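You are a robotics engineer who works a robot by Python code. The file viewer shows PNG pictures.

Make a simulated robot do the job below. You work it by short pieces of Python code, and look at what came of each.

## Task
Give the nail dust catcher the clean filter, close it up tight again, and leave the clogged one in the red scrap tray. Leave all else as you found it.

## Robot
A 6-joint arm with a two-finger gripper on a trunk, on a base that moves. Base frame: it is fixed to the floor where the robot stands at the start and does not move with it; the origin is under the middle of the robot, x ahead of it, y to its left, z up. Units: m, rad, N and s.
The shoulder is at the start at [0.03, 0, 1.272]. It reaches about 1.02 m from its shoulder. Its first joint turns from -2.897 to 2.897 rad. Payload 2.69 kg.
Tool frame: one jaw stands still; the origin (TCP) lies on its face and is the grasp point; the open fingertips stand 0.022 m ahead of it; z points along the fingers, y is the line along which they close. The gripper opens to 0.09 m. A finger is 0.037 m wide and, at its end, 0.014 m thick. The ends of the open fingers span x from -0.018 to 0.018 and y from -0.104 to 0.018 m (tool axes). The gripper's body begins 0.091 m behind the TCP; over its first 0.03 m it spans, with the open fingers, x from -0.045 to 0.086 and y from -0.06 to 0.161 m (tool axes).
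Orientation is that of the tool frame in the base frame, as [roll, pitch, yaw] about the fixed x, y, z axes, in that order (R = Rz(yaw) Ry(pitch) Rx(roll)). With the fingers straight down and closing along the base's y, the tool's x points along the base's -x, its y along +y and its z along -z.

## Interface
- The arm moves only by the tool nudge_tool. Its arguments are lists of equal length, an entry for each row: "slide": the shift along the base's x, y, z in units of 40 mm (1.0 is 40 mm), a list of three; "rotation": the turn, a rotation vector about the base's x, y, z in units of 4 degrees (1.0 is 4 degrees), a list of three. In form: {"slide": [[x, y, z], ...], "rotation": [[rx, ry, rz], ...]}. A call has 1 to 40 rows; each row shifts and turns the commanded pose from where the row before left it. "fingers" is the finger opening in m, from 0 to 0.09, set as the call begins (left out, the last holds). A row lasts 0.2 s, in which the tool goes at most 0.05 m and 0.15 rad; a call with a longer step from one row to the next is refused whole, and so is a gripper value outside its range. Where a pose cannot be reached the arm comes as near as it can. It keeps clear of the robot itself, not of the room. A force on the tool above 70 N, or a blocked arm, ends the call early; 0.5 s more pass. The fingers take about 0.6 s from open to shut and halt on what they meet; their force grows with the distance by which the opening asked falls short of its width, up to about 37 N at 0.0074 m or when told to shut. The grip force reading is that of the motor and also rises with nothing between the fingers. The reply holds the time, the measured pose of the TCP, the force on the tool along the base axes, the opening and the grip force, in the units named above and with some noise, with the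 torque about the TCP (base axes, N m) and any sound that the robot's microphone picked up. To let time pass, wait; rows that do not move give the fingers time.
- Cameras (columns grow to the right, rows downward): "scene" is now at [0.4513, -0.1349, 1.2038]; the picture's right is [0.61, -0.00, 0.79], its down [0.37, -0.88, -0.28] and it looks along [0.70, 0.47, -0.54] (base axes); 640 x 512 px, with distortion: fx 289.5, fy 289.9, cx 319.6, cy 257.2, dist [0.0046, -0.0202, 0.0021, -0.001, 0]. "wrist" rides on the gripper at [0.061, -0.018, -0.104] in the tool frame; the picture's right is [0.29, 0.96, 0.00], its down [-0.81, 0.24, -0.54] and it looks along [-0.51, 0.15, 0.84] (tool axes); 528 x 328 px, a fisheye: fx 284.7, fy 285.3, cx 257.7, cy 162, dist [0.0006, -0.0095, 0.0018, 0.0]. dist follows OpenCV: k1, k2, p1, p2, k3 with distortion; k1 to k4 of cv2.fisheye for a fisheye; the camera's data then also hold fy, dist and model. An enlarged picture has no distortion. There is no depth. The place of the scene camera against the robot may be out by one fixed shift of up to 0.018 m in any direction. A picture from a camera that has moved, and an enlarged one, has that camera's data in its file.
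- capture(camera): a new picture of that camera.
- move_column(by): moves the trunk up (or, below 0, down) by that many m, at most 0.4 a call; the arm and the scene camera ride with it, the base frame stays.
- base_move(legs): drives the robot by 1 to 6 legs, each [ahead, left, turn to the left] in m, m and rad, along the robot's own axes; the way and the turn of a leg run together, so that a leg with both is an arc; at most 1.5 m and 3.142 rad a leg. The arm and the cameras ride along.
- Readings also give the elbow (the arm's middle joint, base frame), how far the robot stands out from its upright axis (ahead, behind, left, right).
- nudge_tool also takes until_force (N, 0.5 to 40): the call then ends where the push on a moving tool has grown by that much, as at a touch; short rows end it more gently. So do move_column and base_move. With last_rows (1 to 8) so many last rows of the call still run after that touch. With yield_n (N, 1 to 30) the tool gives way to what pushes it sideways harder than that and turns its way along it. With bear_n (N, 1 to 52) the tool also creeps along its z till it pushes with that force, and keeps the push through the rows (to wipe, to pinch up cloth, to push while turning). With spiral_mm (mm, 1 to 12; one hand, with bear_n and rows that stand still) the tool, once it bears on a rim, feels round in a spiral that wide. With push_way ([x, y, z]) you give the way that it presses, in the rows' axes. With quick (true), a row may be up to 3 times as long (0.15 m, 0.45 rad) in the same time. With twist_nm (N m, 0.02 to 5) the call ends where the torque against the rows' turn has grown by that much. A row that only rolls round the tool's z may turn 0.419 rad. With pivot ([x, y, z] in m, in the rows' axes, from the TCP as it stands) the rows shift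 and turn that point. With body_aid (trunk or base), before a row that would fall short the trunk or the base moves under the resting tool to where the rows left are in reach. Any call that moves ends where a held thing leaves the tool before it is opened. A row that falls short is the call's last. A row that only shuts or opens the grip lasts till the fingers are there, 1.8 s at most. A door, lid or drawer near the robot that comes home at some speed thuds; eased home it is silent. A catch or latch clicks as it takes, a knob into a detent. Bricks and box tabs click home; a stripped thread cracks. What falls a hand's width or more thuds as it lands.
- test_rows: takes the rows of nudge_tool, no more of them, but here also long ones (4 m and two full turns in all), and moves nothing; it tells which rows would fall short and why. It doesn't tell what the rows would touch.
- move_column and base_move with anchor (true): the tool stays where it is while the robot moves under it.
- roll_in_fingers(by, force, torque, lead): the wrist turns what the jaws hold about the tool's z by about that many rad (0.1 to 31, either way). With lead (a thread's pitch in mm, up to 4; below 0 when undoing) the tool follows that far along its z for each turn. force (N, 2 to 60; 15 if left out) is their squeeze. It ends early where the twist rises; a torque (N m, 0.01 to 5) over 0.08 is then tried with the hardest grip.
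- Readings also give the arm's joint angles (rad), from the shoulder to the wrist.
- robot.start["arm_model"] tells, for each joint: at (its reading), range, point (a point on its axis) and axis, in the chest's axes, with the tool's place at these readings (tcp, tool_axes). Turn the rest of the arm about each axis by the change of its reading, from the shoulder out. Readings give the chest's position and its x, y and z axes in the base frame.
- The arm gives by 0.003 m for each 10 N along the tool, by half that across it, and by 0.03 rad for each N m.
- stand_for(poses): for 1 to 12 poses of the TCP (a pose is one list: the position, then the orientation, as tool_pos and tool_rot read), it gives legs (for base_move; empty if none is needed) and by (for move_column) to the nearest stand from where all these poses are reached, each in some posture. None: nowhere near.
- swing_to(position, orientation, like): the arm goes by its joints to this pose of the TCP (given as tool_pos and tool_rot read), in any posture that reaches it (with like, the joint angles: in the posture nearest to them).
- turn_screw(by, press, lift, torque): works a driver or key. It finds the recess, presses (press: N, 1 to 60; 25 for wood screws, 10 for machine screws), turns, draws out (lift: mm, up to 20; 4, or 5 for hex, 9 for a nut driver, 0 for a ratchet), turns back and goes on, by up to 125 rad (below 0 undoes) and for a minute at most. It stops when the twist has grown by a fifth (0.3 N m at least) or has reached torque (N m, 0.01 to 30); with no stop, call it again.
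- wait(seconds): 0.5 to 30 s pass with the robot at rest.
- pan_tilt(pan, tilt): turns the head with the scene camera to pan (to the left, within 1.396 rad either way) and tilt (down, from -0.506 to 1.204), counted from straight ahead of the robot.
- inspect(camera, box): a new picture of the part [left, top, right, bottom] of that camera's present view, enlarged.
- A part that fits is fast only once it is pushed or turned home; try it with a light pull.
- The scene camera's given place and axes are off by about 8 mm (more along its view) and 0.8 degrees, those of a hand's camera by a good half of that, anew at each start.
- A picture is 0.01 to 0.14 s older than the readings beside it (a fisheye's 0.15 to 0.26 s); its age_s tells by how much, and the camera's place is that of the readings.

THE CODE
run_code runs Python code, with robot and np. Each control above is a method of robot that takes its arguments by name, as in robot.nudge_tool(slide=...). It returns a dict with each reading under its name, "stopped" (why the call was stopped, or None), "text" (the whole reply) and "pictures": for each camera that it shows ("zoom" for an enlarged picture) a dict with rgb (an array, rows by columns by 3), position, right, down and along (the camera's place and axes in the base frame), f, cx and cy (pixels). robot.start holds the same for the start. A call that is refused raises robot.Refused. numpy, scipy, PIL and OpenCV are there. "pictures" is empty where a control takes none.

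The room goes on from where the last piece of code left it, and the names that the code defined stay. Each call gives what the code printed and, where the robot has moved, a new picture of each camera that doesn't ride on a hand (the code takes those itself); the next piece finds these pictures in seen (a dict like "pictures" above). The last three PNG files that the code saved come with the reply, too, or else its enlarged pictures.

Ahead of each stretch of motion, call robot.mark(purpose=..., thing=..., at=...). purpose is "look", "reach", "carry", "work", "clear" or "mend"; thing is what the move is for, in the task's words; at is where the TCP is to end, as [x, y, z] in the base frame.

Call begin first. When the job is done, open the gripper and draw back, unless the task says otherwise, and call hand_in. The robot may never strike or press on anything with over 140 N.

Request:
begin()

```text
The code runs in /workdir/runs/start0.
t: 0.0
tool_pos: [0.3772, -0.302, 1.0969]
tool_rot: [3.14, -0.001, 3.141]
wrist_force: [0.0, 0.4, 0.2]
ft_torque: [0.0, -0.04, 0.02]
width: 0.0898
gripper_force: 0.0
joint angles: [0.717, 0.443, 0.0, 2.087, 0.0, 0.609, -0.717]
elbow: [0.1878, -0.137, 1.6184]
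trunk travel left (down, up): [-0.341, 0.199]
robot x, y, heading: [-0.0, 0.0015, 0.0]
stands out: [0.461, 0.27, 0.27, 0.409]
chest position: [0.0022, -0.0017, 1.2706]
chest axes: [[1.0, 0.0, -0.0022], [0.0, 1.0, 0.0016], [0.0022, -0.0016, 1.0]]
head pan, tilt: [-0.92, -0.485]
at 0 s; pictures: scene
```

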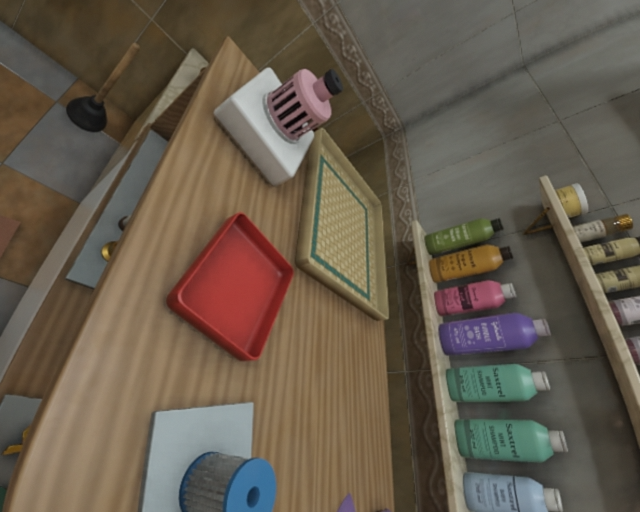

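```python
import numpy as np, cv2
from PIL import Image
s=robot.start
for k,v in s.items():
    if k!='pictures': print(k,v)
for k,v in s['pictures'].items():
    print(k,{a:(b if a!='rgb' else b.shape) for a,b in v.items()})
w=robot.capture(camera='wrist')
print(w['text'])
for k,v in w['pictures'].items():
    print(k,{a:(b if a!='rgb' else b.shape) for a,b in v.items()})
Image.fromarray(w['pictures']['wrist']['rgb']).resize((1056,656),Image.LANCZOS).save('w0.png')
Image.fromarray(s['pictures']['scene']['rgb']).resize((1280,1024),Image.LANCZOS).save('s0.png')
```

```text
stopped None
text t: 0.0
tool_pos: [0.3772, -0.302, 1.0969]
tool_rot: [3.14, -0.001, 3.141]
wrist_force: [0.0, 0.4, 0.2]
ft_torque: [0.0, -0.04, 0.02]
width: 0.0898
gripper_force: 0.0
joint angles: [0.717, 0.443, 0.0, 2.087, 0.0, 0.609, -0.717]
elbow: [0.1878, -0.137, 1.6184]
trunk travel left (down, up): [-0.341, 0.199]
robot x, y, heading: [-0.0, 0.0015, 0.0]
stands out: [0.461, 0.27, 0.27, 0.409]
chest position: [0.0022, -0.0017, 1.2706]
chest axes: [[1.0, 0.0, -0.0022], [0.0, 1.0, 0.0016], [0.0022, -0.0016, 1.0]]
head pan, tilt: [-0.92, -0.485]
t 0.0
tool_pos [0.3772, -0.302, 1.0969]
tool_rot [3.14, -0.001, 3.141]
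wrist_force [0.0, 0.4, 0.2]
ft_torque [0.0, -0.04, 0.02]
width 0.0898
gripper_force 0.0
joint angles [0.717, 0.443, 0.0, 2.087, 0.0, 0.609, -0.717]
elbow [0.1878, -0.137, 1.6184]
trunk travel left (down, up) [-0.341, 0.199]
robot x, y, heading [-0.0, 0.0015, 0.0]
stands out [0.461, 0.27, 0.27, 0.409]
chest position [0.0022, -0.0017, 1.2706]
chest axes [[1.0, 0.0, -0.0022], [0.0, 1.0, 0.0016], [0.0022, -0.0016, 1.0]]
head pan, tilt [-0.92, -0.485]
arm_model {'at': [0.71698, 0.44401, 0.0, 2.08724, 0.00052, 0.60912, -0.7175], 'range': [[-2.86234, 2.86234], [-1.46608, 2.05949], [0.0, 0.0], [0.03491, 2.56563], [-2.86234, 2.86234], [-2.00713, 2.00713], [-3.00197, 3.00197]], 'point': [[0.0276, 0.0017, -0.1724], [0.0272, 0.002, 0.0007], [0.0664, -0.0322, 0.1108], [0.1847, -0.1354, 0.3506], [0.261, -0.2019, 0.2753], [0.3715, -0.2982, 0.0671], [0.3717, -0.2983, -0.0029]], 'axis': [[0.0022, -0.0016, -1.0], [0.6571, 0.7538, 0.0002], [0.0, 0.0, 0.0], [0.6571, 0.7538, 0.0002], [0.4338, -0.3779, -0.8179], [0.6575, 0.7535, 0.0006], [0.0033, -0.0021, -1.0]], 'slides': [False, False, False, False, False, False, False], 'tcp': [0.3723, -0.2987, -0.1709], 'tool_axes': [[-1.0, 0.0, -0.0033], [0.0, 1.0, -0.0021], [0.0033, -0.0021, -1.0]]}
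scene {'position': array([ 0.4513, -0.1349,  1.2038]), 'right': array([ 0.607 , -0.0009,  0.7947]), 'down': array([ 0.3702, -0.8846, -0.2837]), 'along': array([ 0.7032,  0.4664, -0.5366]), 'f': 289.5, 'cx': 319.6, 'cy': 257.2, 'fy': 289.9, 'dist': array([ 0.0046, -0.0202,  0.0021, -0.001 ,  0.    ]), 'model': 'radial', 'age_s': 0.028, 'rgb': (512, 640, 3)}
wrist {'position': array([ 0.3158, -0.3209,  1.2004]), 'right': array([-0.2885,  0.9575,  0.003 ]), 'down': array([0.8097, 0.2422, 0.5345]), 'along': array([ 0.5111,  0.1567, -0.8451]), 'f': 284.7, 'cx': 257.7, 'cy': 162.0, 'fy': 285.3, 'dist': array([ 0.0006, -0.0095,  0.0018,  0.    ]), 'model': 'fisheye', 'age_s': 0.211, 'rgb': (328, 528, 3)}
taken
wrist {'position': array([ 0.3158, -0.3209,  1.2004]), 'right': array([-0.2885,  0.9575,  0.003 ]), 'down': array([0.8097, 0.2422, 0.5345]), 'along': array([ 0.5111,  0.1567, -0.8451]), 'f': 284.7, 'cx': 257.7, 'cy': 162.0, 'fy': 285.3, 'dist': array([ 0.0006, -0.0095,  0.0018,  0.    ]), 'model': 'fisheye', 'age_s': 0.211, 'rgb': (328, 528, 3)}
at 0 s; pictures: w0.png, s0.png
```

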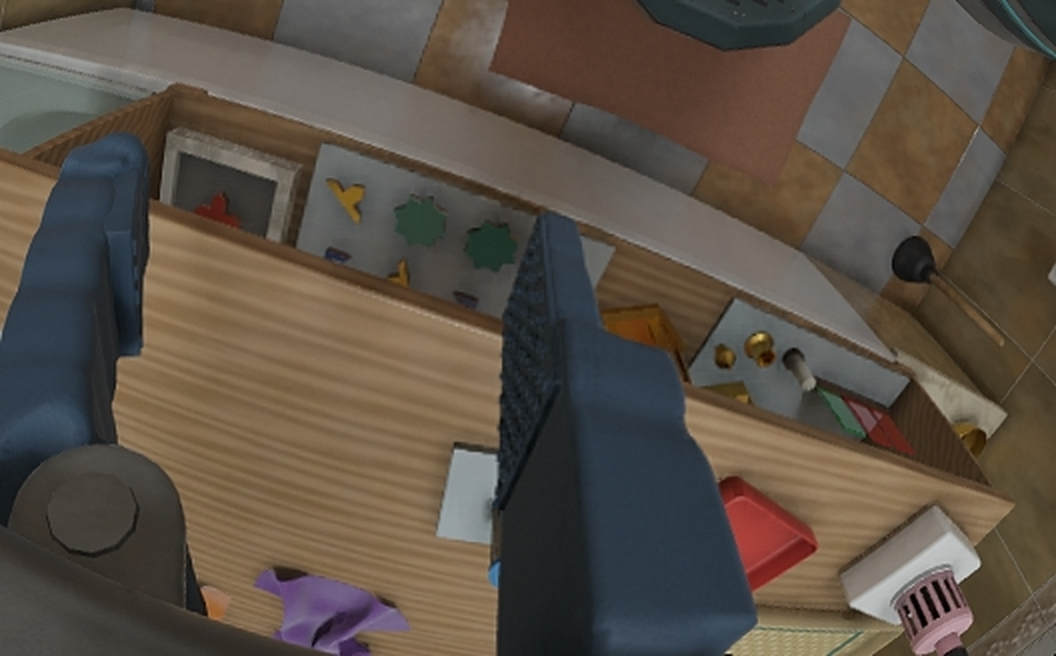

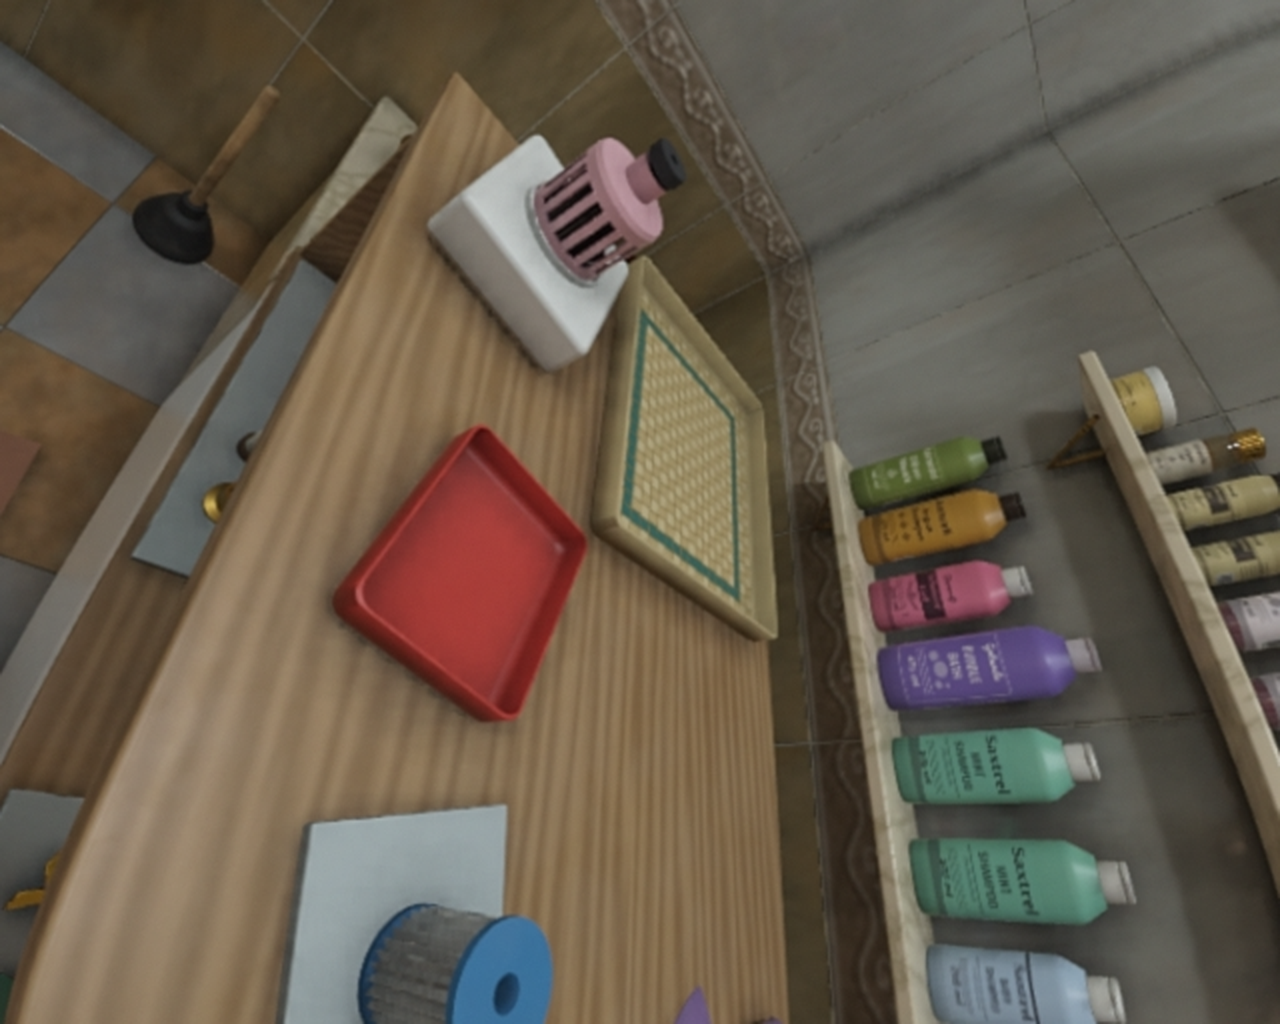

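```python
def show(p,name,scale=1,rot=0):
    im=Image.fromarray(p['rgb'])
    if scale!=1: im=im.resize((int(im.width*scale),int(im.height*scale)),Image.LANCZOS)
    if rot: im=im.rotate(rot,expand=True)
    im.save(name)
def meta(p): return {a:(np.round(b,4).tolist() if isinstance(b,np.ndarray) else b) if a!='rgb' else b.shape for a,b in p.items()}
z1=robot.inspect(camera='scene',box=[205,50,365,195]); print(z1['text']); 
z1=z1['pictures']['zoom']; print(meta(z1)); show(z1,'z1.png')
z2=robot.inspect(camera='scene',box=[130,390,300,512])['pictures']['zoom']; print(meta(z2)); show(z2,'z2.png')
z3=robot.inspect(camera='scene',box=[255,60,350,150])['pictures']['zoom']; print(meta(z3)); show(z3,'z3.png')
S0=s['pictures']['scene']; W0=w['pictures']['wrist']
```

```text
3.49 times; it has an f, cx and cy of its own
{'position': [0.4513, -0.1349, 1.2038], 'right': [0.607, -0.0009, 0.7947], 'down': [0.3702, -0.8846, -0.2837], 'along': [0.7032, 0.4664, -0.5366], 'f': 1009.3, 'cx': 441.1, 'cy': 728.8, 'age_s': 0.028, 'rgb': (512, 640, 3)}
{'position': [0.4513, -0.1349, 1.2038], 'right': [0.607, -0.0009, 0.7947], 'down': [0.3702, -0.8846, -0.2837], 'along': [0.7032, 0.4664, -0.5366], 'f': 1066.4, 'cx': 711.5, 'cy': -464.7, 'age_s': 0.028, 'rgb': (512, 640, 3)}
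{'position': [0.4513, -0.1349, 1.2038], 'right': [0.607, -0.0009, 0.7947], 'down': [0.3702, -0.8846, -0.2837], 'along': [0.7032, 0.4664, -0.5366], 'f': 1626.3, 'cx': 415.7, 'cy': 1114.3, 'age_s': 0.028, 'rgb': (512, 640, 3)}
at 0 s; pictures: z1.png, z2.png, z3.png
```

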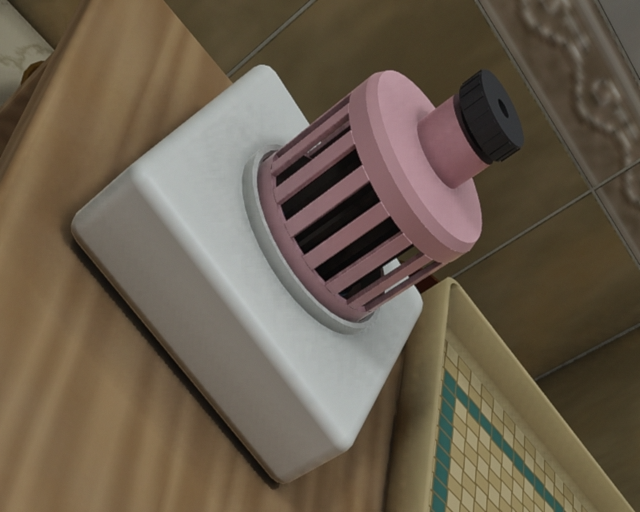

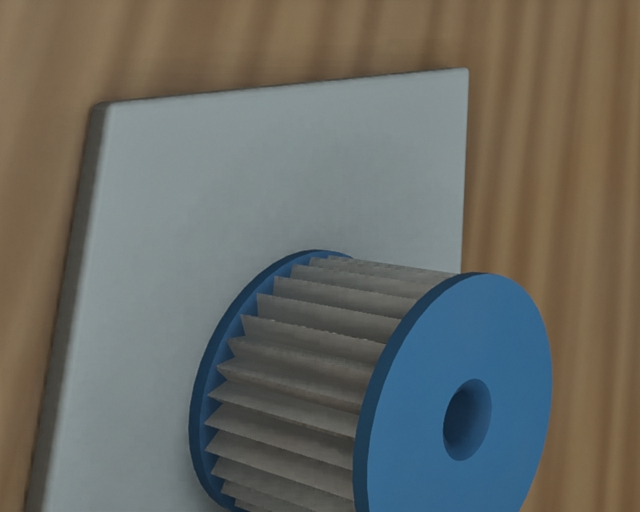

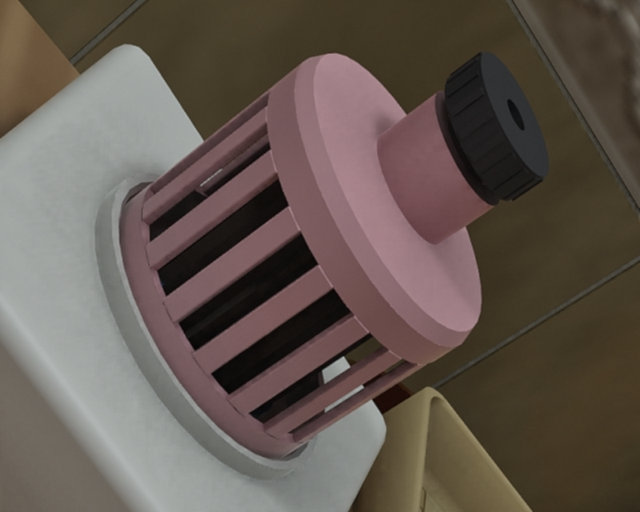

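```python
def ray(p,u,v):
    fx=p['f']; fy=p.get('fy',fx)
    K=np.array([[fx,0,p['cx']],[0,fy,p['cy']],[0,0,1.]])
    pt=np.array([[[u,v]]],float)
    if p.get('model')=='fisheye': x,y=cv2.fisheye.undistortPoints(pt,K,np.array(p['dist'],float))[0,0]
    elif p.get('model')=='radial': x,y=cv2.undistortPoints(pt,K,np.array(p['dist'],float))[0,0]
    else: x,y=(u-p['cx'])/fx,(v-p['cy'])/fy
    d=x*np.array(p['right'])+y*np.array(p['down'])+np.array(p['along'])
    return np.array(p['position'],float),d/np.linalg.norm(d)
def proj(p,P):
    P=np.atleast_2d(P)-np.array(p['position'])
    C=np.stack([P@np.array(p['right']),P@np.array(p['down']),P@np.array(p['along'])],1)
    fx=p['f']; fy=p.get('fy',fx)
    K=np.array([[fx,0,p['cx']],[0,fy,p['cy']],[0,0,1.]])
    if p.get('model')=='fisheye': return cv2.fisheye.projectPoints(C[None],np.zeros(3),np.zeros(3),K,np.array(p['dist'],float))[0][0]
    if p.get('model')=='radial': return cv2.projectPoints(C,np.zeros(3),np.zeros(3),K,np.array(p['dist'],float))[0][:,0]
    return np.stack([C[:,0]/C[:,2]*fx+p['cx'],C[:,1]/C[:,2]*fy+p['cy']],1)
def tri(*rs):
    A=np.zeros((3,3));b=np.zeros(3)
    for o,d in rs:
        M=np.eye(3)-np.outer(d,d);A+=M;b+=M@o
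    P=np.linalg.solve(A,b)
    return P,[float(np.linalg.norm(np.cross(P-o,d))) for o,d in rs]
def onz(p,u,v,z):
    o,d=ray(p,u,v); return o+d*(z-o[2])/d[2]
np.set_printoptions(precision=4,suppress=True)
wz1=robot.inspect(camera='wrist',box=[400,230,528,328])['pictures']['zoom']; print(meta(wz1)); show(wz1,'z1.png',2)
wz2=robot.inspect(camera='wrist',box=[195,205,300,300])['pictures']['zoom']; print(meta(wz2)); show(wz2,'z2.png',2)
wz3=robot.inspect(camera='wrist',box=[340,220,440,310])['pictures']['zoom']; print(meta(wz3)); show(wz3,'z3.png',2)
print('table corner',tri(ray(S0,228,36),ray(W0,507,251)))
print('mat corner', onz(S0,153,413,0.85))
```

```text
{'position': [0.3158, -0.3209, 1.2004], 'right': [-0.2885, 0.9575, 0.003], 'down': [0.8097, 0.2422, 0.5345], 'along': [0.5111, 0.1567, -0.8451], 'f': 281.1, 'cx': -75.1, 'cy': -75.1, 'age_s': 0.211, 'rgb': (528, 528, 3)}
{'position': [0.3158, -0.3209, 1.2004], 'right': [-0.2885, 0.9575, 0.003], 'down': [0.8097, 0.2422, 0.5345], 'along': [0.5111, 0.1567, -0.8451], 'f': 1299.1, 'cx': 316.5, 'cy': -182.6, 'age_s': 0.211, 'rgb': (528, 528, 3)}
{'position': [0.3158, -0.3209, 1.2004], 'right': [-0.2885, 0.9575, 0.003], 'down': [0.8097, 0.2422, 0.5345], 'along': [0.5111, 0.1567, -0.8451], 'f': 972.4, 'cx': -293.4, 'cy': -172.0, 'age_s': 0.211, 'rgb': (528, 528, 3)}
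table corner (array([0.5715, 0.4462, 0.9033]), [0.012115790322936562, 0.012115790322936597])
mat corner [ 0.6218 -0.1374  0.85  ]
at 0 s; pictures: z1.png, z2.png, z3.png
```

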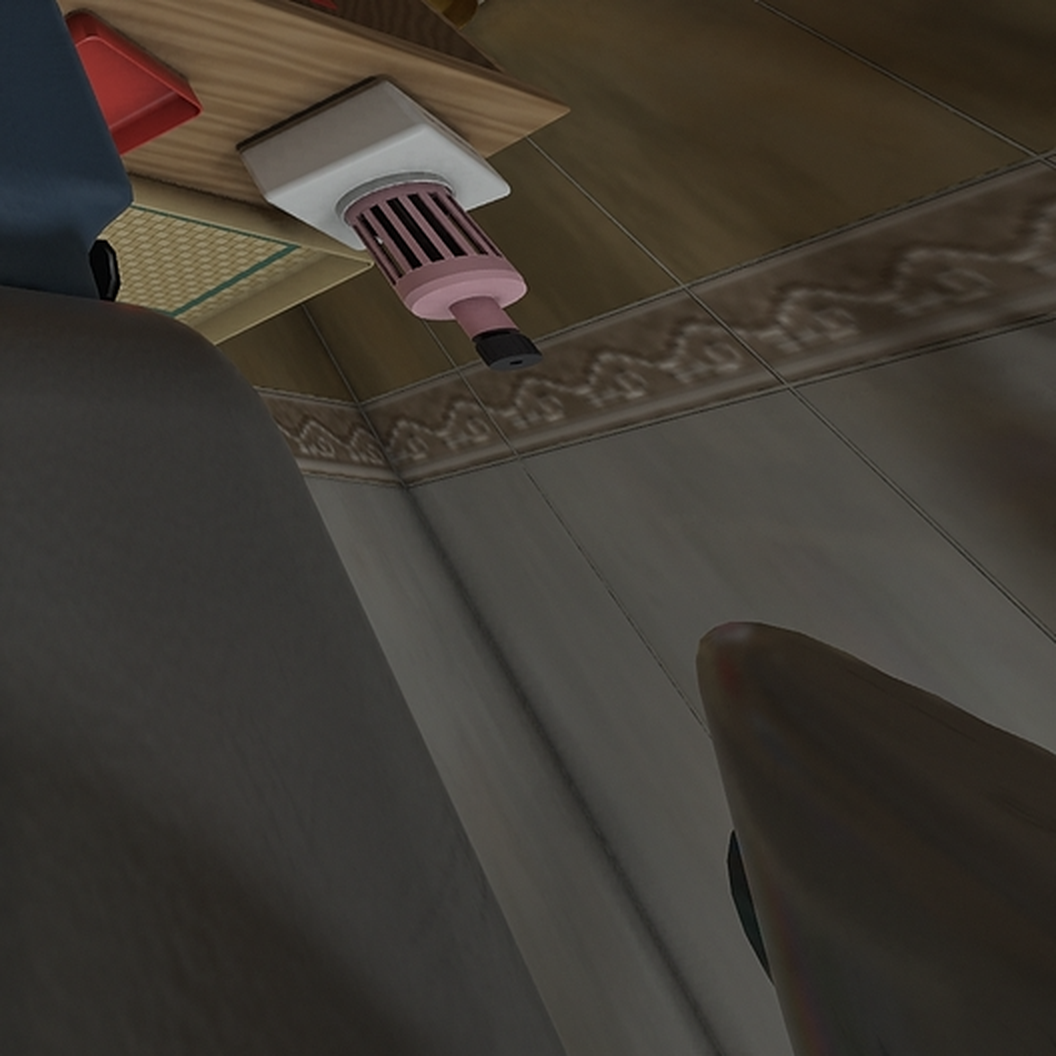

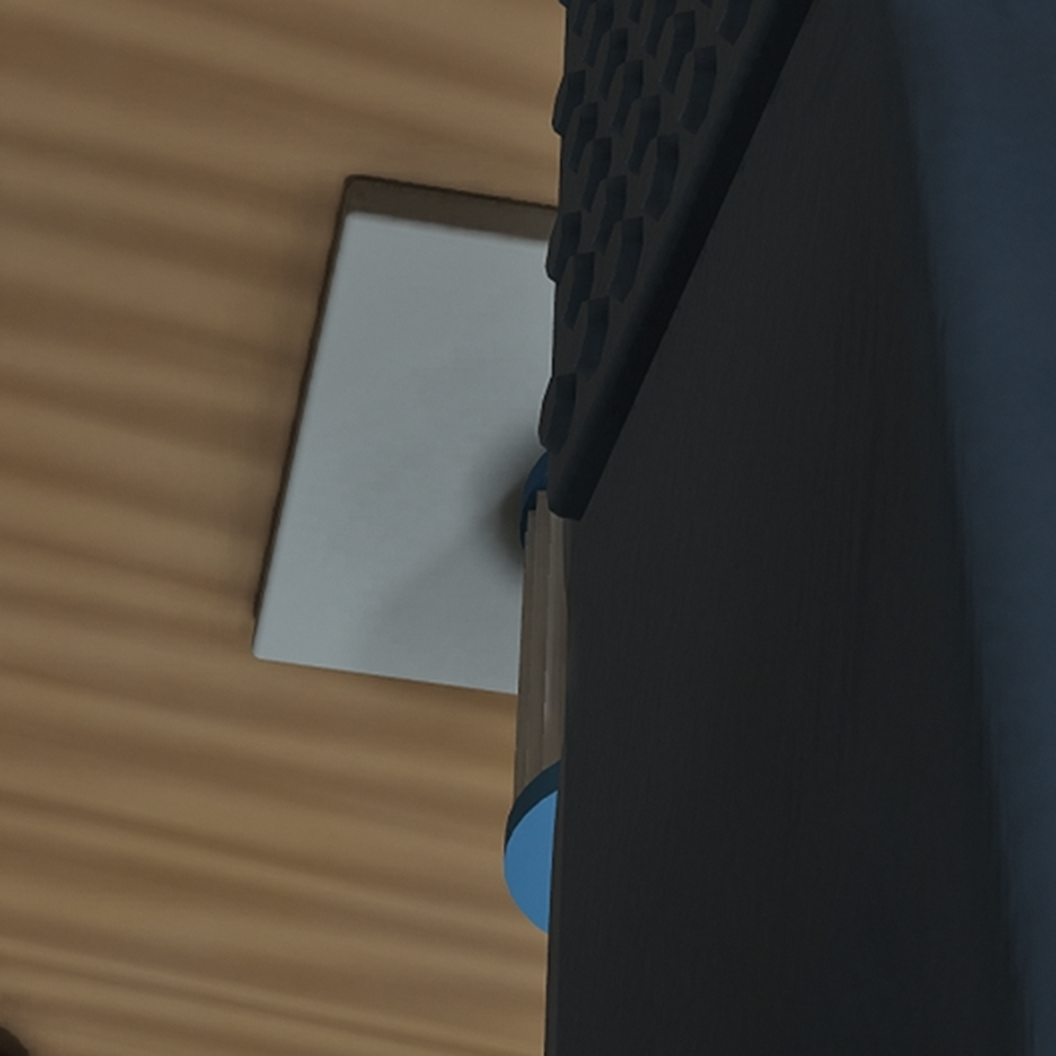

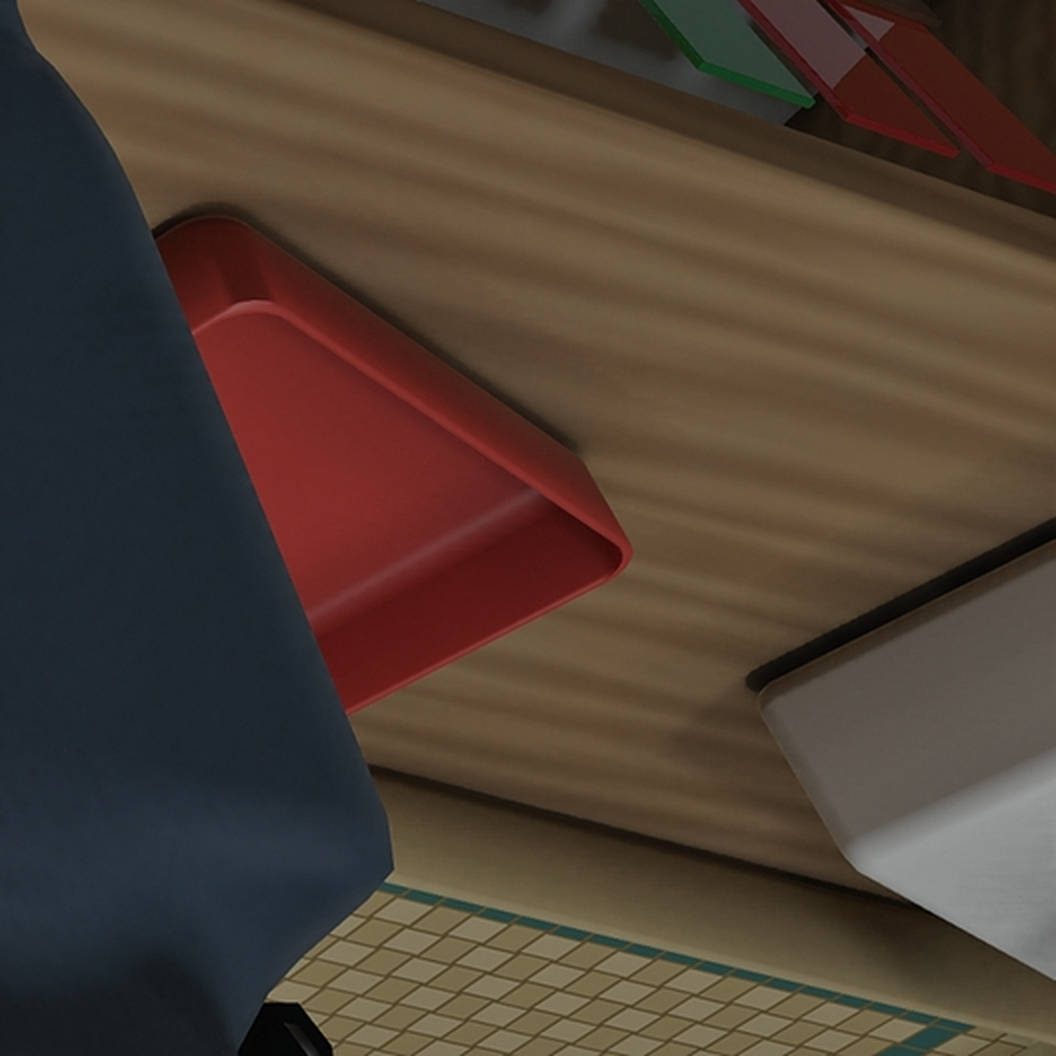

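```python
print('nut top',tri(ray(z3,516,114),ray(wz1,516/2,362/2)))
print('base corner right low',tri(ray(z1,281,484),ray(wz3,760/2,697/2)))
print('base corner left low',tri(ray(z1,72,230),ray(wz1,382/2,78/2)))
print('tray rim far-left',tri(ray(S0,240,214),ray(wz3,630/2,555/2)))
print('tray rim near',tri(ray(S0,177,300),ray(wz3,245/2,302/2)))
for z in (0.86,0.88,0.90,0.92):
    print(z,'corner',onz(S0,228,36,z),onz(wz1,570/2,109/2,z),'edge',onz(S0,4,512,z),onz(W0,200,144,z),onz(W0,400,213,z))
    print('   mat',onz(z2,103,104,z+.008),onz(z2,468,69,z+.008),onz(wz2,348/2,212/2,z+.008),onz(wz2,253/2,657/2,z+.008))
print(robot.stand_for(poses=[[0.66,0.27,1.05,3.14,0,3.14],[0.66,0.27,1.15,3.14,0,3.14],[0.66,-0.2,0.92,3.14,0,3.14],[0.64,0.05,0.92,3.14,0,3.14]]))
```

```text
nut top (array([0.6745, 0.2902, 1.0644]), [0.00927102092620042, 0.009271020926200278])
base corner right low (array([0.7383, 0.2303, 0.8805]), [0.007772928520476211, 0.007772928520476033])
base corner left low (array([0.5893, 0.2584, 0.8961]), [0.009636829867608424, 0.009636829867608514])
tray rim far-left (array([0.6562, 0.109 , 0.9082]), [0.006876337439458751, 0.006876337439458859])
tray rim near (array([ 0.5955, -0.0367,  0.9108]), [0.006369936608794543, 0.0063699366087945145])
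0.86 corner [0.5863 0.5571 0.86  ] [0.6104 0.5346 0.86  ] edge [ 0.5155 -0.2104  0.86  ] [ 0.5164 -0.3425  0.86  ] [0.5519 0.0179 0.86  ]
   mat [ 0.6144 -0.1363  0.868 ] [ 0.7441 -0.1256  0.868 ] [ 0.6463 -0.2727  0.868 ] [ 0.772  -0.2623  0.868 ]
0.88 corner [0.5784 0.5169 0.88  ] [0.5931 0.4844 0.88  ] edge [ 0.5118 -0.206   0.88  ] [ 0.5046 -0.3412  0.88  ] [ 0.538 -0.002  0.88 ]
   mat [ 0.6047 -0.1362  0.888 ] [ 0.7266 -0.1261  0.888 ] [ 0.6265 -0.2756  0.888 ] [ 0.7446 -0.2658  0.888 ]
0.9 corner [0.5706 0.4766 0.9   ] [0.5758 0.4341 0.9   ] edge [ 0.508  -0.2016  0.9   ] [ 0.4928 -0.34    0.9   ] [ 0.5242 -0.0219  0.9   ]
   mat [ 0.5949 -0.1362  0.908 ] [ 0.7092 -0.1267  0.908 ] [ 0.6066 -0.2785  0.908 ] [ 0.7171 -0.2694  0.908 ]
0.92 corner [0.5627 0.4364 0.92  ] [0.5585 0.3838 0.92  ] edge [ 0.5043 -0.1973  0.92  ] [ 0.4811 -0.3387  0.92  ] [ 0.5103 -0.0418  0.92  ]
   mat [ 0.5852 -0.1361  0.928 ] [ 0.6918 -0.1272  0.928 ] [ 0.5867 -0.2814  0.928 ] [ 0.6897 -0.2729  0.928 ]
{'stopped': None, 'text': 'legs: [[0.075, 0.0, 0.0]]\nby: 0.0', 'legs': [[0.075, 0.0, 0.0]], 'by': 0.0, 'pictures': {}}
at 0 s; pictures: scene
```

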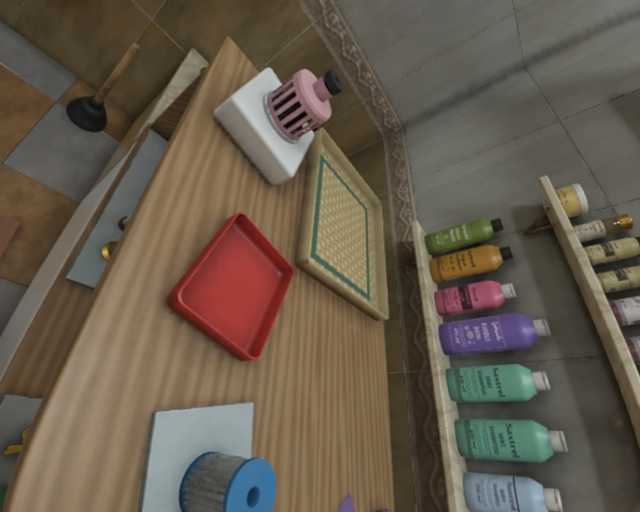

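```python
from scipy.spatial.transform import Rotation as Rot
def topdown(p,z,x0,x1,y0,y1,res=0.001,grid=0.1):
    xs=np.arange(x1,x0,-res); ys=np.arange(y1,y0,-res)
    X,Y=np.meshgrid(xs,ys,indexing='ij')
    P=np.stack([X.ravel(),Y.ravel(),np.full(X.size,z)],1)
    uv=proj(p,P).reshape(X.shape+(2,)).astype(np.float32)
    im=cv2.remap(p['rgb'],uv[...,0],uv[...,1],cv2.INTER_CUBIC)
    for g in np.arange(np.ceil(x0/grid)*grid,x1,grid):
        r=int(round((x1-g)/res)); cv2.line(im,(0,r),(im.shape[1],r),(255,255,0),1); cv2.putText(im,'%.2f'%g,(2,r-2),0,0.45,(255,255,255),1)
    for g in np.arange(np.ceil(y0/grid)*grid,y1,grid):
        c=int(round((y1-g)/res)); cv2.line(im,(c,0),(c,im.shape[0]),(255,255,0),1); cv2.putText(im,'%.2f'%g,(c+2,12),0,0.45,(255,255,255),1)
    return im
Image.fromarray(topdown(S0,0.89,0.3,1.1,-0.45,0.6)).save('t1.png')
Image.fromarray(topdown(W0,0.89,0.2,1.0,-0.6,0.6)).save('t2.png')
g=robot.inspect(camera='wrist',box=[0,0,400,328])['pictures']['zoom']; show(g,'g.png',2)
p0=np.array(s['tool_pos'])
pts=[[0.55,-0.25,1.15],[0.66,0.0,1.16],[0.68,0.31,1.18],[0.68,0.31,1.05],[0.68,0.33,0.98],[0.68,0.33,1.16],[0.6,0.17,0.91],[0.76,-0.05,1.0],[0.66,-0.17,0.93]]
sl=np.diff(np.vstack([p0,pts]),axis=0)/0.04
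print(robot.test_rows(slide=sl.tolist(),rotation=np.zeros_like(sl).tolist())['text'])
sl=np.diff(np.vstack([p0,[[0.68,0.31,1.16]]]),axis=0)/0.04
print(robot.test_rows(slide=np.repeat(sl/20,20,0).tolist(),rotation=np.zeros((20,3)).tolist())['text'])
```

```text
every row is in reach
every row is in reach
at 0 s; pictures: scene, t1.png, t2.png, g.png
```

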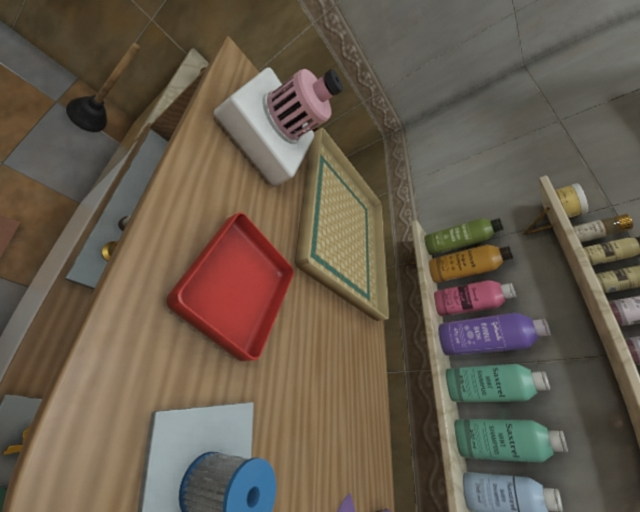

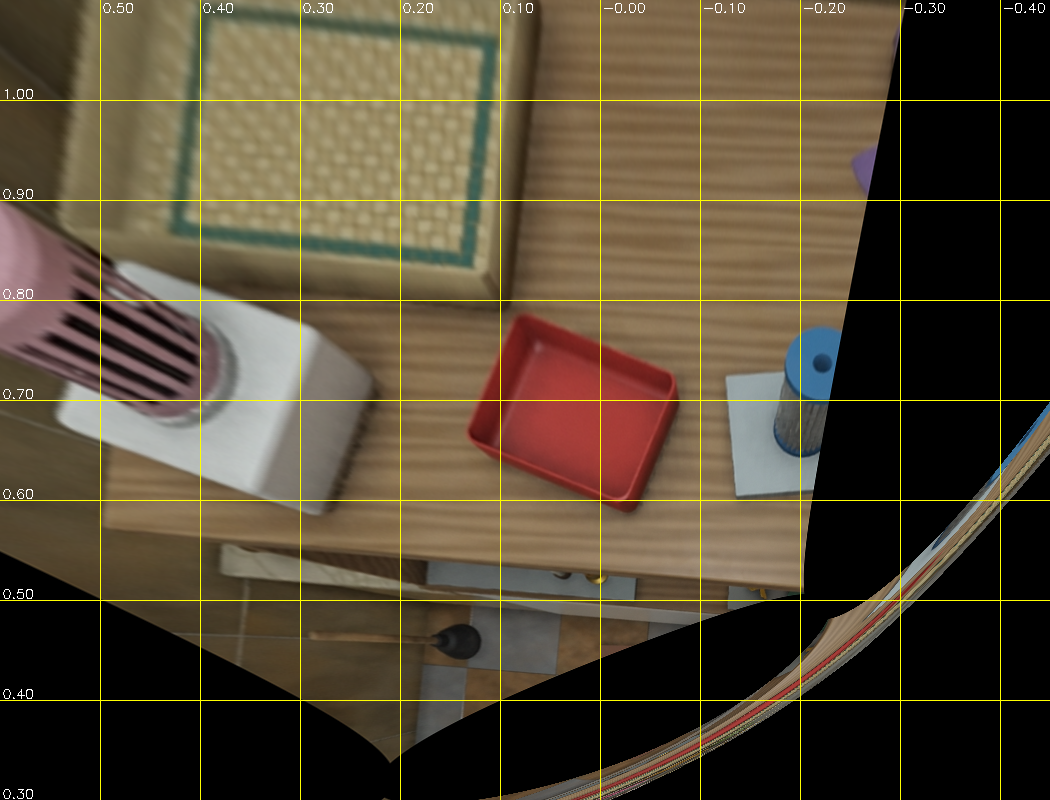

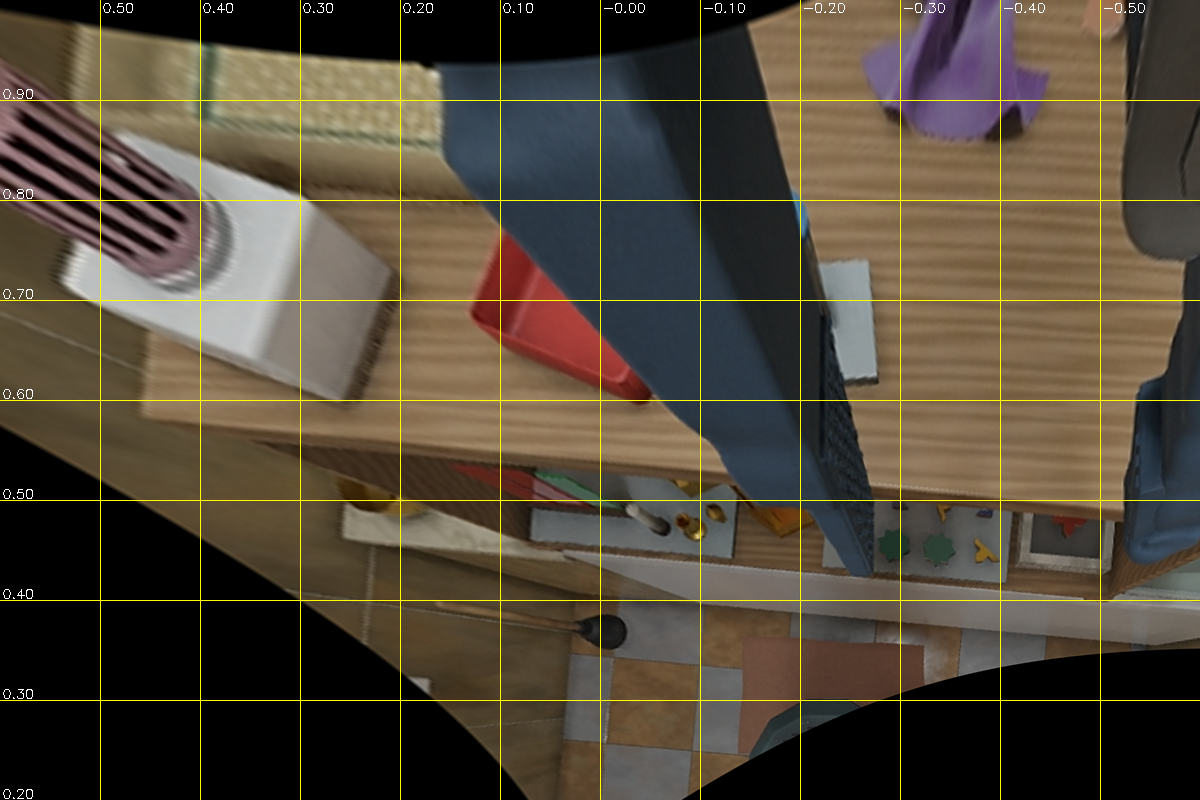

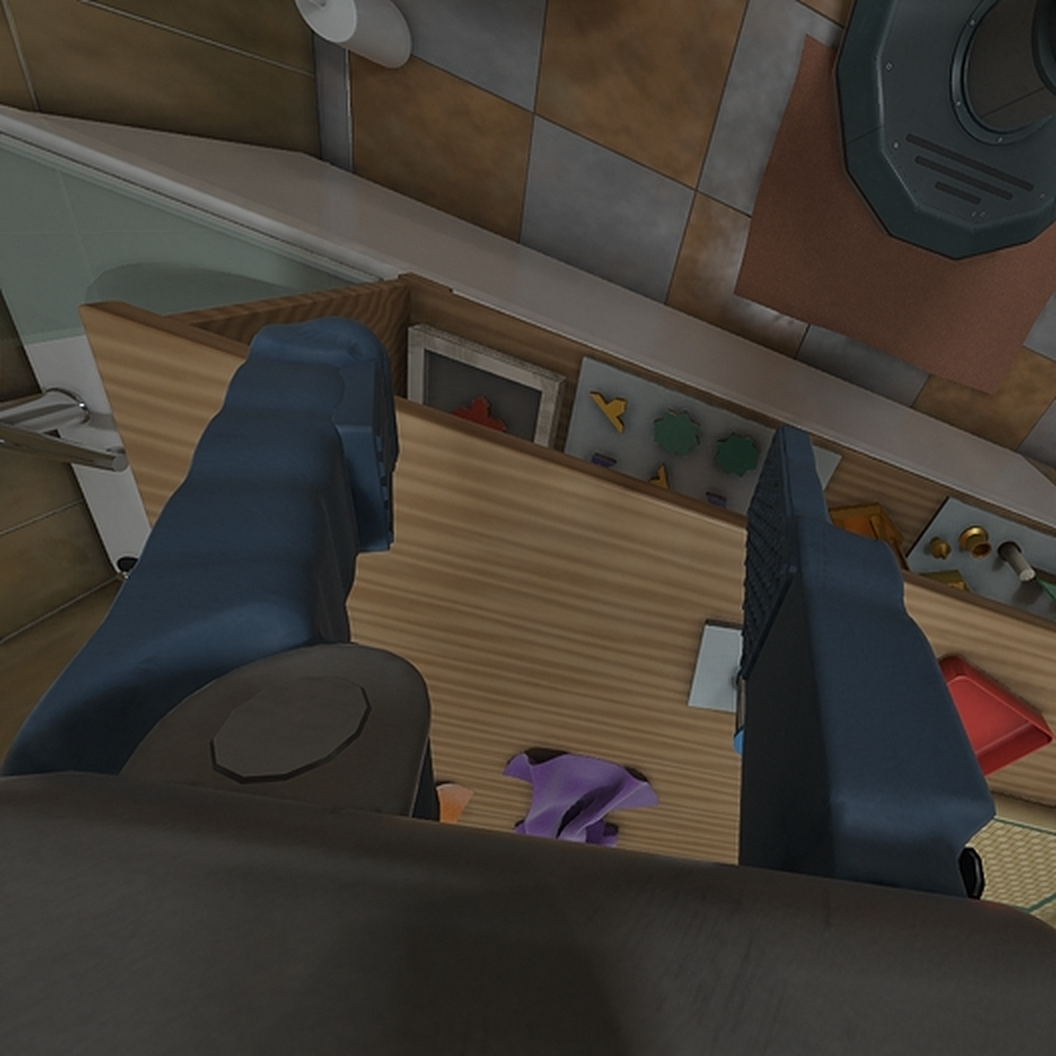

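```python
last=dict(s)
RD=Rot.from_euler('xyz',[np.pi,0,np.pi])
def brief(r):
    print('t',r['t'],'pos',r['tool_pos'],'rot',r['tool_rot'],'F',r['wrist_force'],'T',r['ft_torque'],'w',r['width'],'gf',r['gripper_force'],'stopped',r['stopped'])
    known=('t:','tool_pos','tool_rot','wrist_force','ft_torque','width','gripper_force','joint angles','elbow','trunk travel','robot x','stands out','chest ','head pan')
    for l in r['text'].split('\n'):
        if not l.startswith(known): print('   >',l)
def plan(wps,R=None,speed=0.2,acc=0.35,blend=0.03):
    P=[np.array(last['tool_pos'],float)]+[np.array(w,float) for w in wps]
    pts=[P[0]]
    for i in range(1,len(P)-1):
        a,b,c=P[i-1],P[i],P[i+1]
        la,lc=np.linalg.norm(b-a),np.linalg.norm(c-b)
        r=min(blend,la*0.5,lc*0.5)
        s0=b+(a-b)/la*r; s1=b+(c-b)/lc*r
        for t in np.linspace(0,1,12): pts.append((1-t)**2*s0+2*t*(1-t)*b+t*t*s1)
    pts.append(P[-1]); pts=np.array(pts)
    L=np.r_[0,np.cumsum(np.linalg.norm(np.diff(pts,axis=0),axis=1))]; D=L[-1]
    rv=np.zeros(3) if R is None else (R*Rot.from_euler('xyz',last['tool_rot']).inv()).as_rotvec()
    v=min(speed,np.sqrt(max(D,1e-6)*acc)); T=max(D,1e-6)/v+v/acc
    n=max(int(np.ceil(T/0.2)),int(np.ceil(np.linalg.norm(rv)/0.07)),1)
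    t=np.linspace(0,T,n+1); ta=v/acc
    sd=np.where(t<ta,0.5*acc*t*t,np.where(t>T-ta,max(D,1e-6)-0.5*acc*(T-t)**2,0.5*acc*ta*ta+v*(t-ta)))
    Q=np.stack([np.interp(sd,L,pts[:,k]) for k in range(3)],1)
    sl=np.diff(Q,axis=0)/0.04
    ro=np.outer(np.diff(sd)/max(D,1e-6),rv)/np.radians(4)
    return sl,ro
def move(wps,R=None,speed=0.2,acc=0.35,blend=0.03,still=0,**kw):
    global last
    sl,ro=plan(wps,R,speed,acc,blend)
    if still: sl=np.vstack([sl,np.zeros((still,3))]); ro=np.vstack([ro,np.zeros((still,3))])
    last=robot.nudge_tool(slide=sl.tolist(),rotation=ro.tolist(),**kw); brief(last); return last
def cap(c='wrist'): 
    p=robot.capture(camera=c)['pictures'][c]; p['tp']=np.array(last['tool_pos']); p['tr']=np.array(last['tool_rot']); return p
def zoom(c,box): 
    p=robot.inspect(camera=c,box=[int(round(b)) for b in box])['pictures']['zoom']; p['tp']=np.array(last['tool_pos']); p['tr']=np.array(last['tool_rot']); return p
def zoomat(c,full,P,half):
    u,v=proj(full,P)[0]; H,W=full['rgb'].shape[:2]
    return zoom(c,[max(0,u-half),max(0,v-half),min(W,u+half),min(H,v+half)])
robot.mark(purpose='reach',thing='nut of the nail dust catcher',at=[0.68,0.32,1.07])
move([[0.62,0.19,1.15]],R=RD,fingers=0.055)
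W1=cap(); show(W1,'w1.png',2)
W1n=zoomat('wrist',W1,[0.68,0.30,1.03],60); show(W1n,'w1n.png',2)
```

```text
t 4.6 pos [0.6179, 0.1906, 1.1506] rot [-3.141, -0.001, 3.141] F [-0.5, 0.1, 0.0] T [0.02, -0.02, 0.03] w 0.0549 gf 0.1 stopped None
   > joints allow a turn about the tool's z of: [2.618, -3.316]
at 5 s; pictures: scene, w1.png, w1n.png
```

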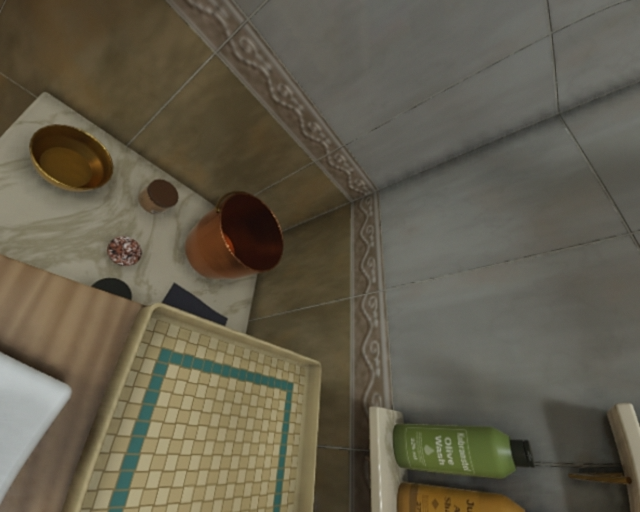

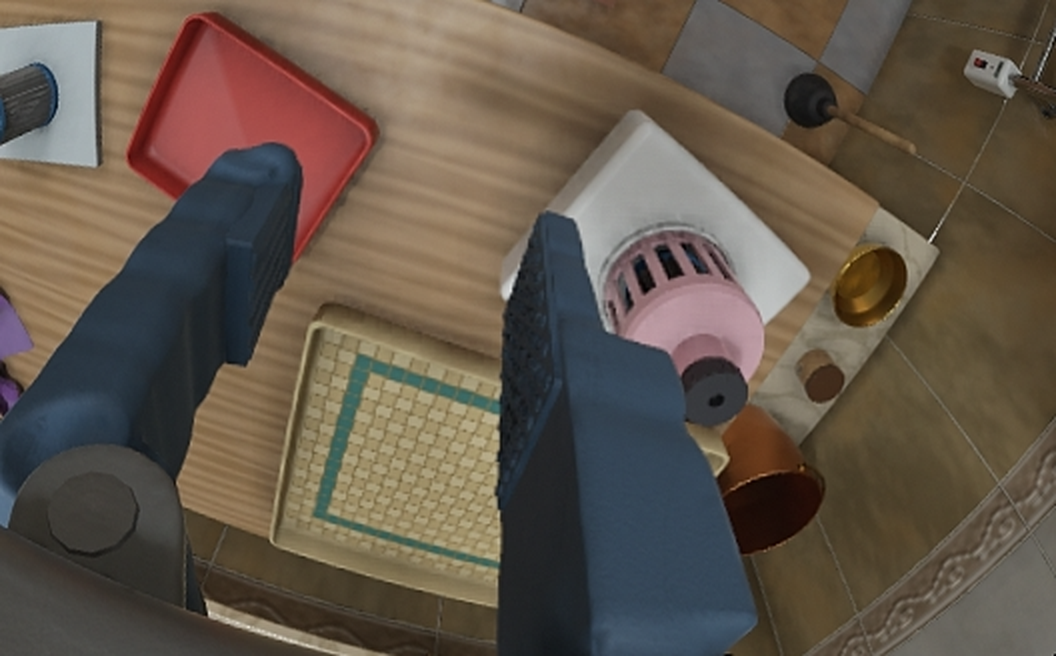

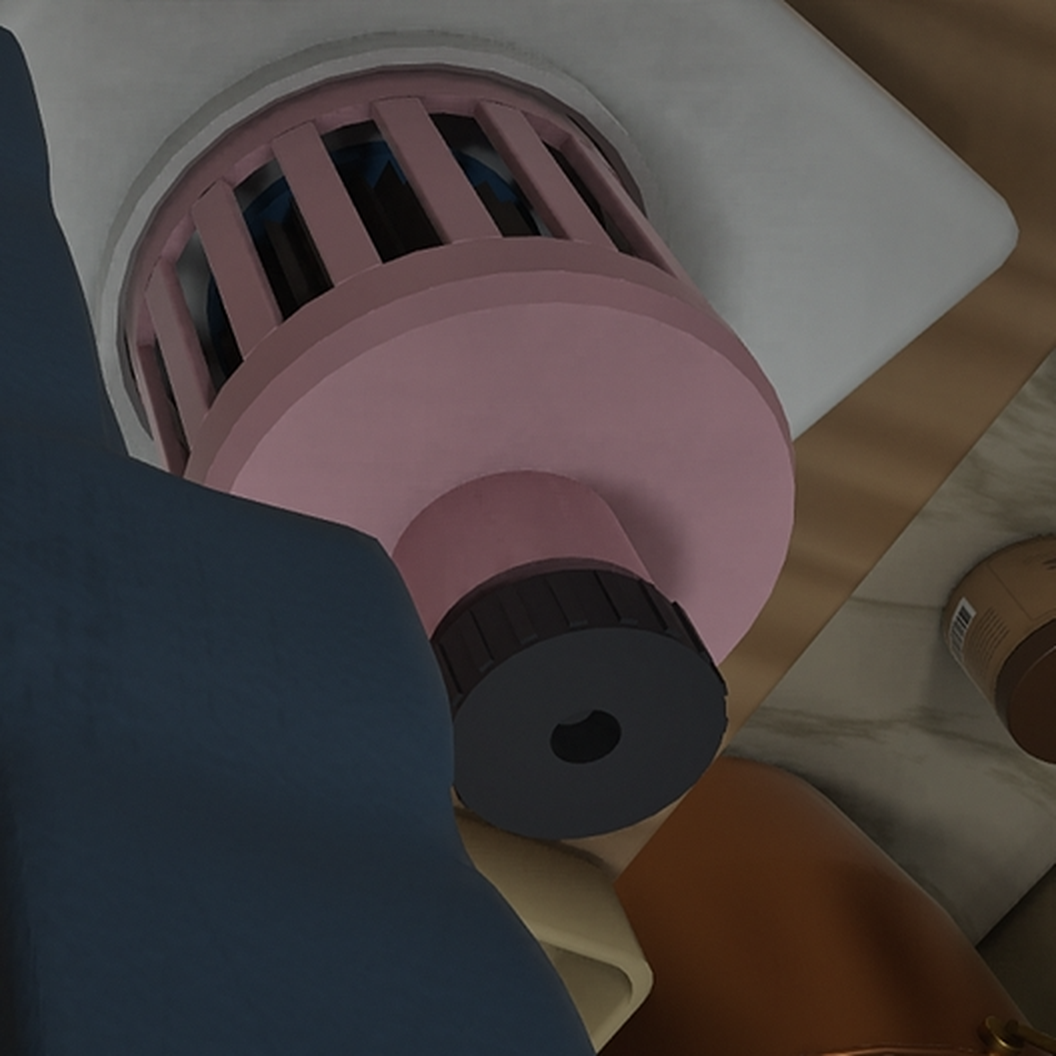

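```python
S1=cap('scene'); print(meta(S1)); print(meta(W1)); print(last['text'])
def T_of(p): return Rot.from_euler('xyz',p['tr']).as_matrix(),np.array(p['tp'])
S0['tp']=W0['tp']=np.array(s['tool_pos']); S0['tr']=W0['tr']=np.array(s['tool_rot'])
for q in (z1,z2,z3,wz1,wz2,wz3,g): q['tp']=S0['tp']; q['tr']=S0['tr']
for p in (S0,S1,W0,W1):
    R,t=T_of(p); print(R.T@(p['position']-t),R.T@p['right'],R.T@p['down'],R.T@p['along'])
print('nut',tri(ray(wz1,516/2,362/2),ray(W1n,585/2,736/2)),tri(ray(z3,516,114),ray(W1n,585/2,736/2)))
print('corner',tri(ray(wz1,570/2,109/2),ray(W1,879/2,208/2)))
G1=zoom('wrist',[0,40,330,328]); show(G1,'g1.png',2)
W1t=zoom('wrist',[0,0,200,140]); show(W1t,'w1t.png',2)
G1f=zoom('wrist',[220,90,360,260]); show(G1f,'g1f.png',2)
W1d=zoom('wrist',[240,40,450,220])
```

```text
{'position': [0.6926, 0.3579, 1.2569], 'right': [0.6078, -0.0001, 0.7941], 'down': [0.37, -0.8848, -0.2833], 'along': [0.7026, 0.466, -0.5377], 'f': 289.5, 'cx': 319.6, 'cy': 257.2, 'fy': 289.9, 'dist': [0.0046, -0.0202, 0.0021, -0.001, 0.0], 'model': 'radial', 'age_s': 0.023, 'rgb': (512, 640, 3), 'tp': [0.6179, 0.1906, 1.1506], 'tr': [-3.141, -0.001, 3.141]}
{'position': [0.5576, 0.1711, 1.2539], 'right': [-0.2894, 0.9572, 0.0019], 'down': [0.809, 0.2435, 0.5349], 'along': [0.5116, 0.1564, -0.8449], 'f': 284.7, 'cx': 257.7, 'cy': 162.0, 'fy': 285.3, 'dist': [0.0006, -0.0095, 0.0018, 0.0], 'model': 'fisheye', 'age_s': 0.206, 'rgb': (328, 528, 3), 'tp': [0.6179, 0.1906, 1.1506], 'tr': [-3.141, -0.001, 3.141]}
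t: 4.6
tool_pos: [0.6179, 0.1906, 1.1506]
tool_rot: [-3.141, -0.001, 3.141]
wrist_force: [-0.5, 0.1, 0.0]
ft_torque: [0.02, -0.02, 0.03]
width: 0.0549
gripper_force: 0.1
joint angles: [-0.314, 0.663, 0.0, 1.497, 0.0, 0.979, 0.312]
elbow: [0.2978, 0.0867, 1.5652]
joints allow a turn about the tool's z of: [2.618, -3.316]
trunk travel left (down, up): [-0.341, 0.199]
robot x, y, heading: [-0.0, 0.0015, 0.0]
stands out: [0.703, 0.27, 0.367, 0.27]
chest position: [0.0046, 0.001, 1.2707]
chest axes: [[1.0, 0.0, -0.0034], [0.0, 1.0, -0.001], [0.0034, 0.001, 1.0]]
head pan, tilt: [-0.92, -0.485]
[-0.0739  0.1673 -0.1067] [-0.6062  0.0007 -0.7953] [-0.371  -0.8848  0.2819] [-0.7035  0.466   0.5366]
[-0.0745  0.1673 -0.1065] [-0.607  -0.0002 -0.7947] [-0.3708 -0.8844  0.2835] [-0.7029  0.4667  0.5367]
[ 0.0615 -0.0188 -0.1035] [ 0.2891  0.9573 -0.0012] [-0.809   0.2435 -0.5349] [-0.5119  0.1557  0.8448]
[ 0.0604 -0.0196 -0.1032] [ 0.29    0.957  -0.0022] [-0.8083  0.2437 -0.5359] [-0.5124  0.1572  0.8443]
nut (array([0.6956, 0.3146, 1.0512]), [0.0012479343961616033, 0.0012479343961616233]) (array([0.6776, 0.3025, 1.0693]), [0.004074458528650913, 0.0040744585286508995])
corner (array([0.5951, 0.4892, 0.878 ]), [0.00033110050697968536, 0.00033110050697965007])
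at 5 s; pictures: g1.png, w1t.png, g1f.png
```

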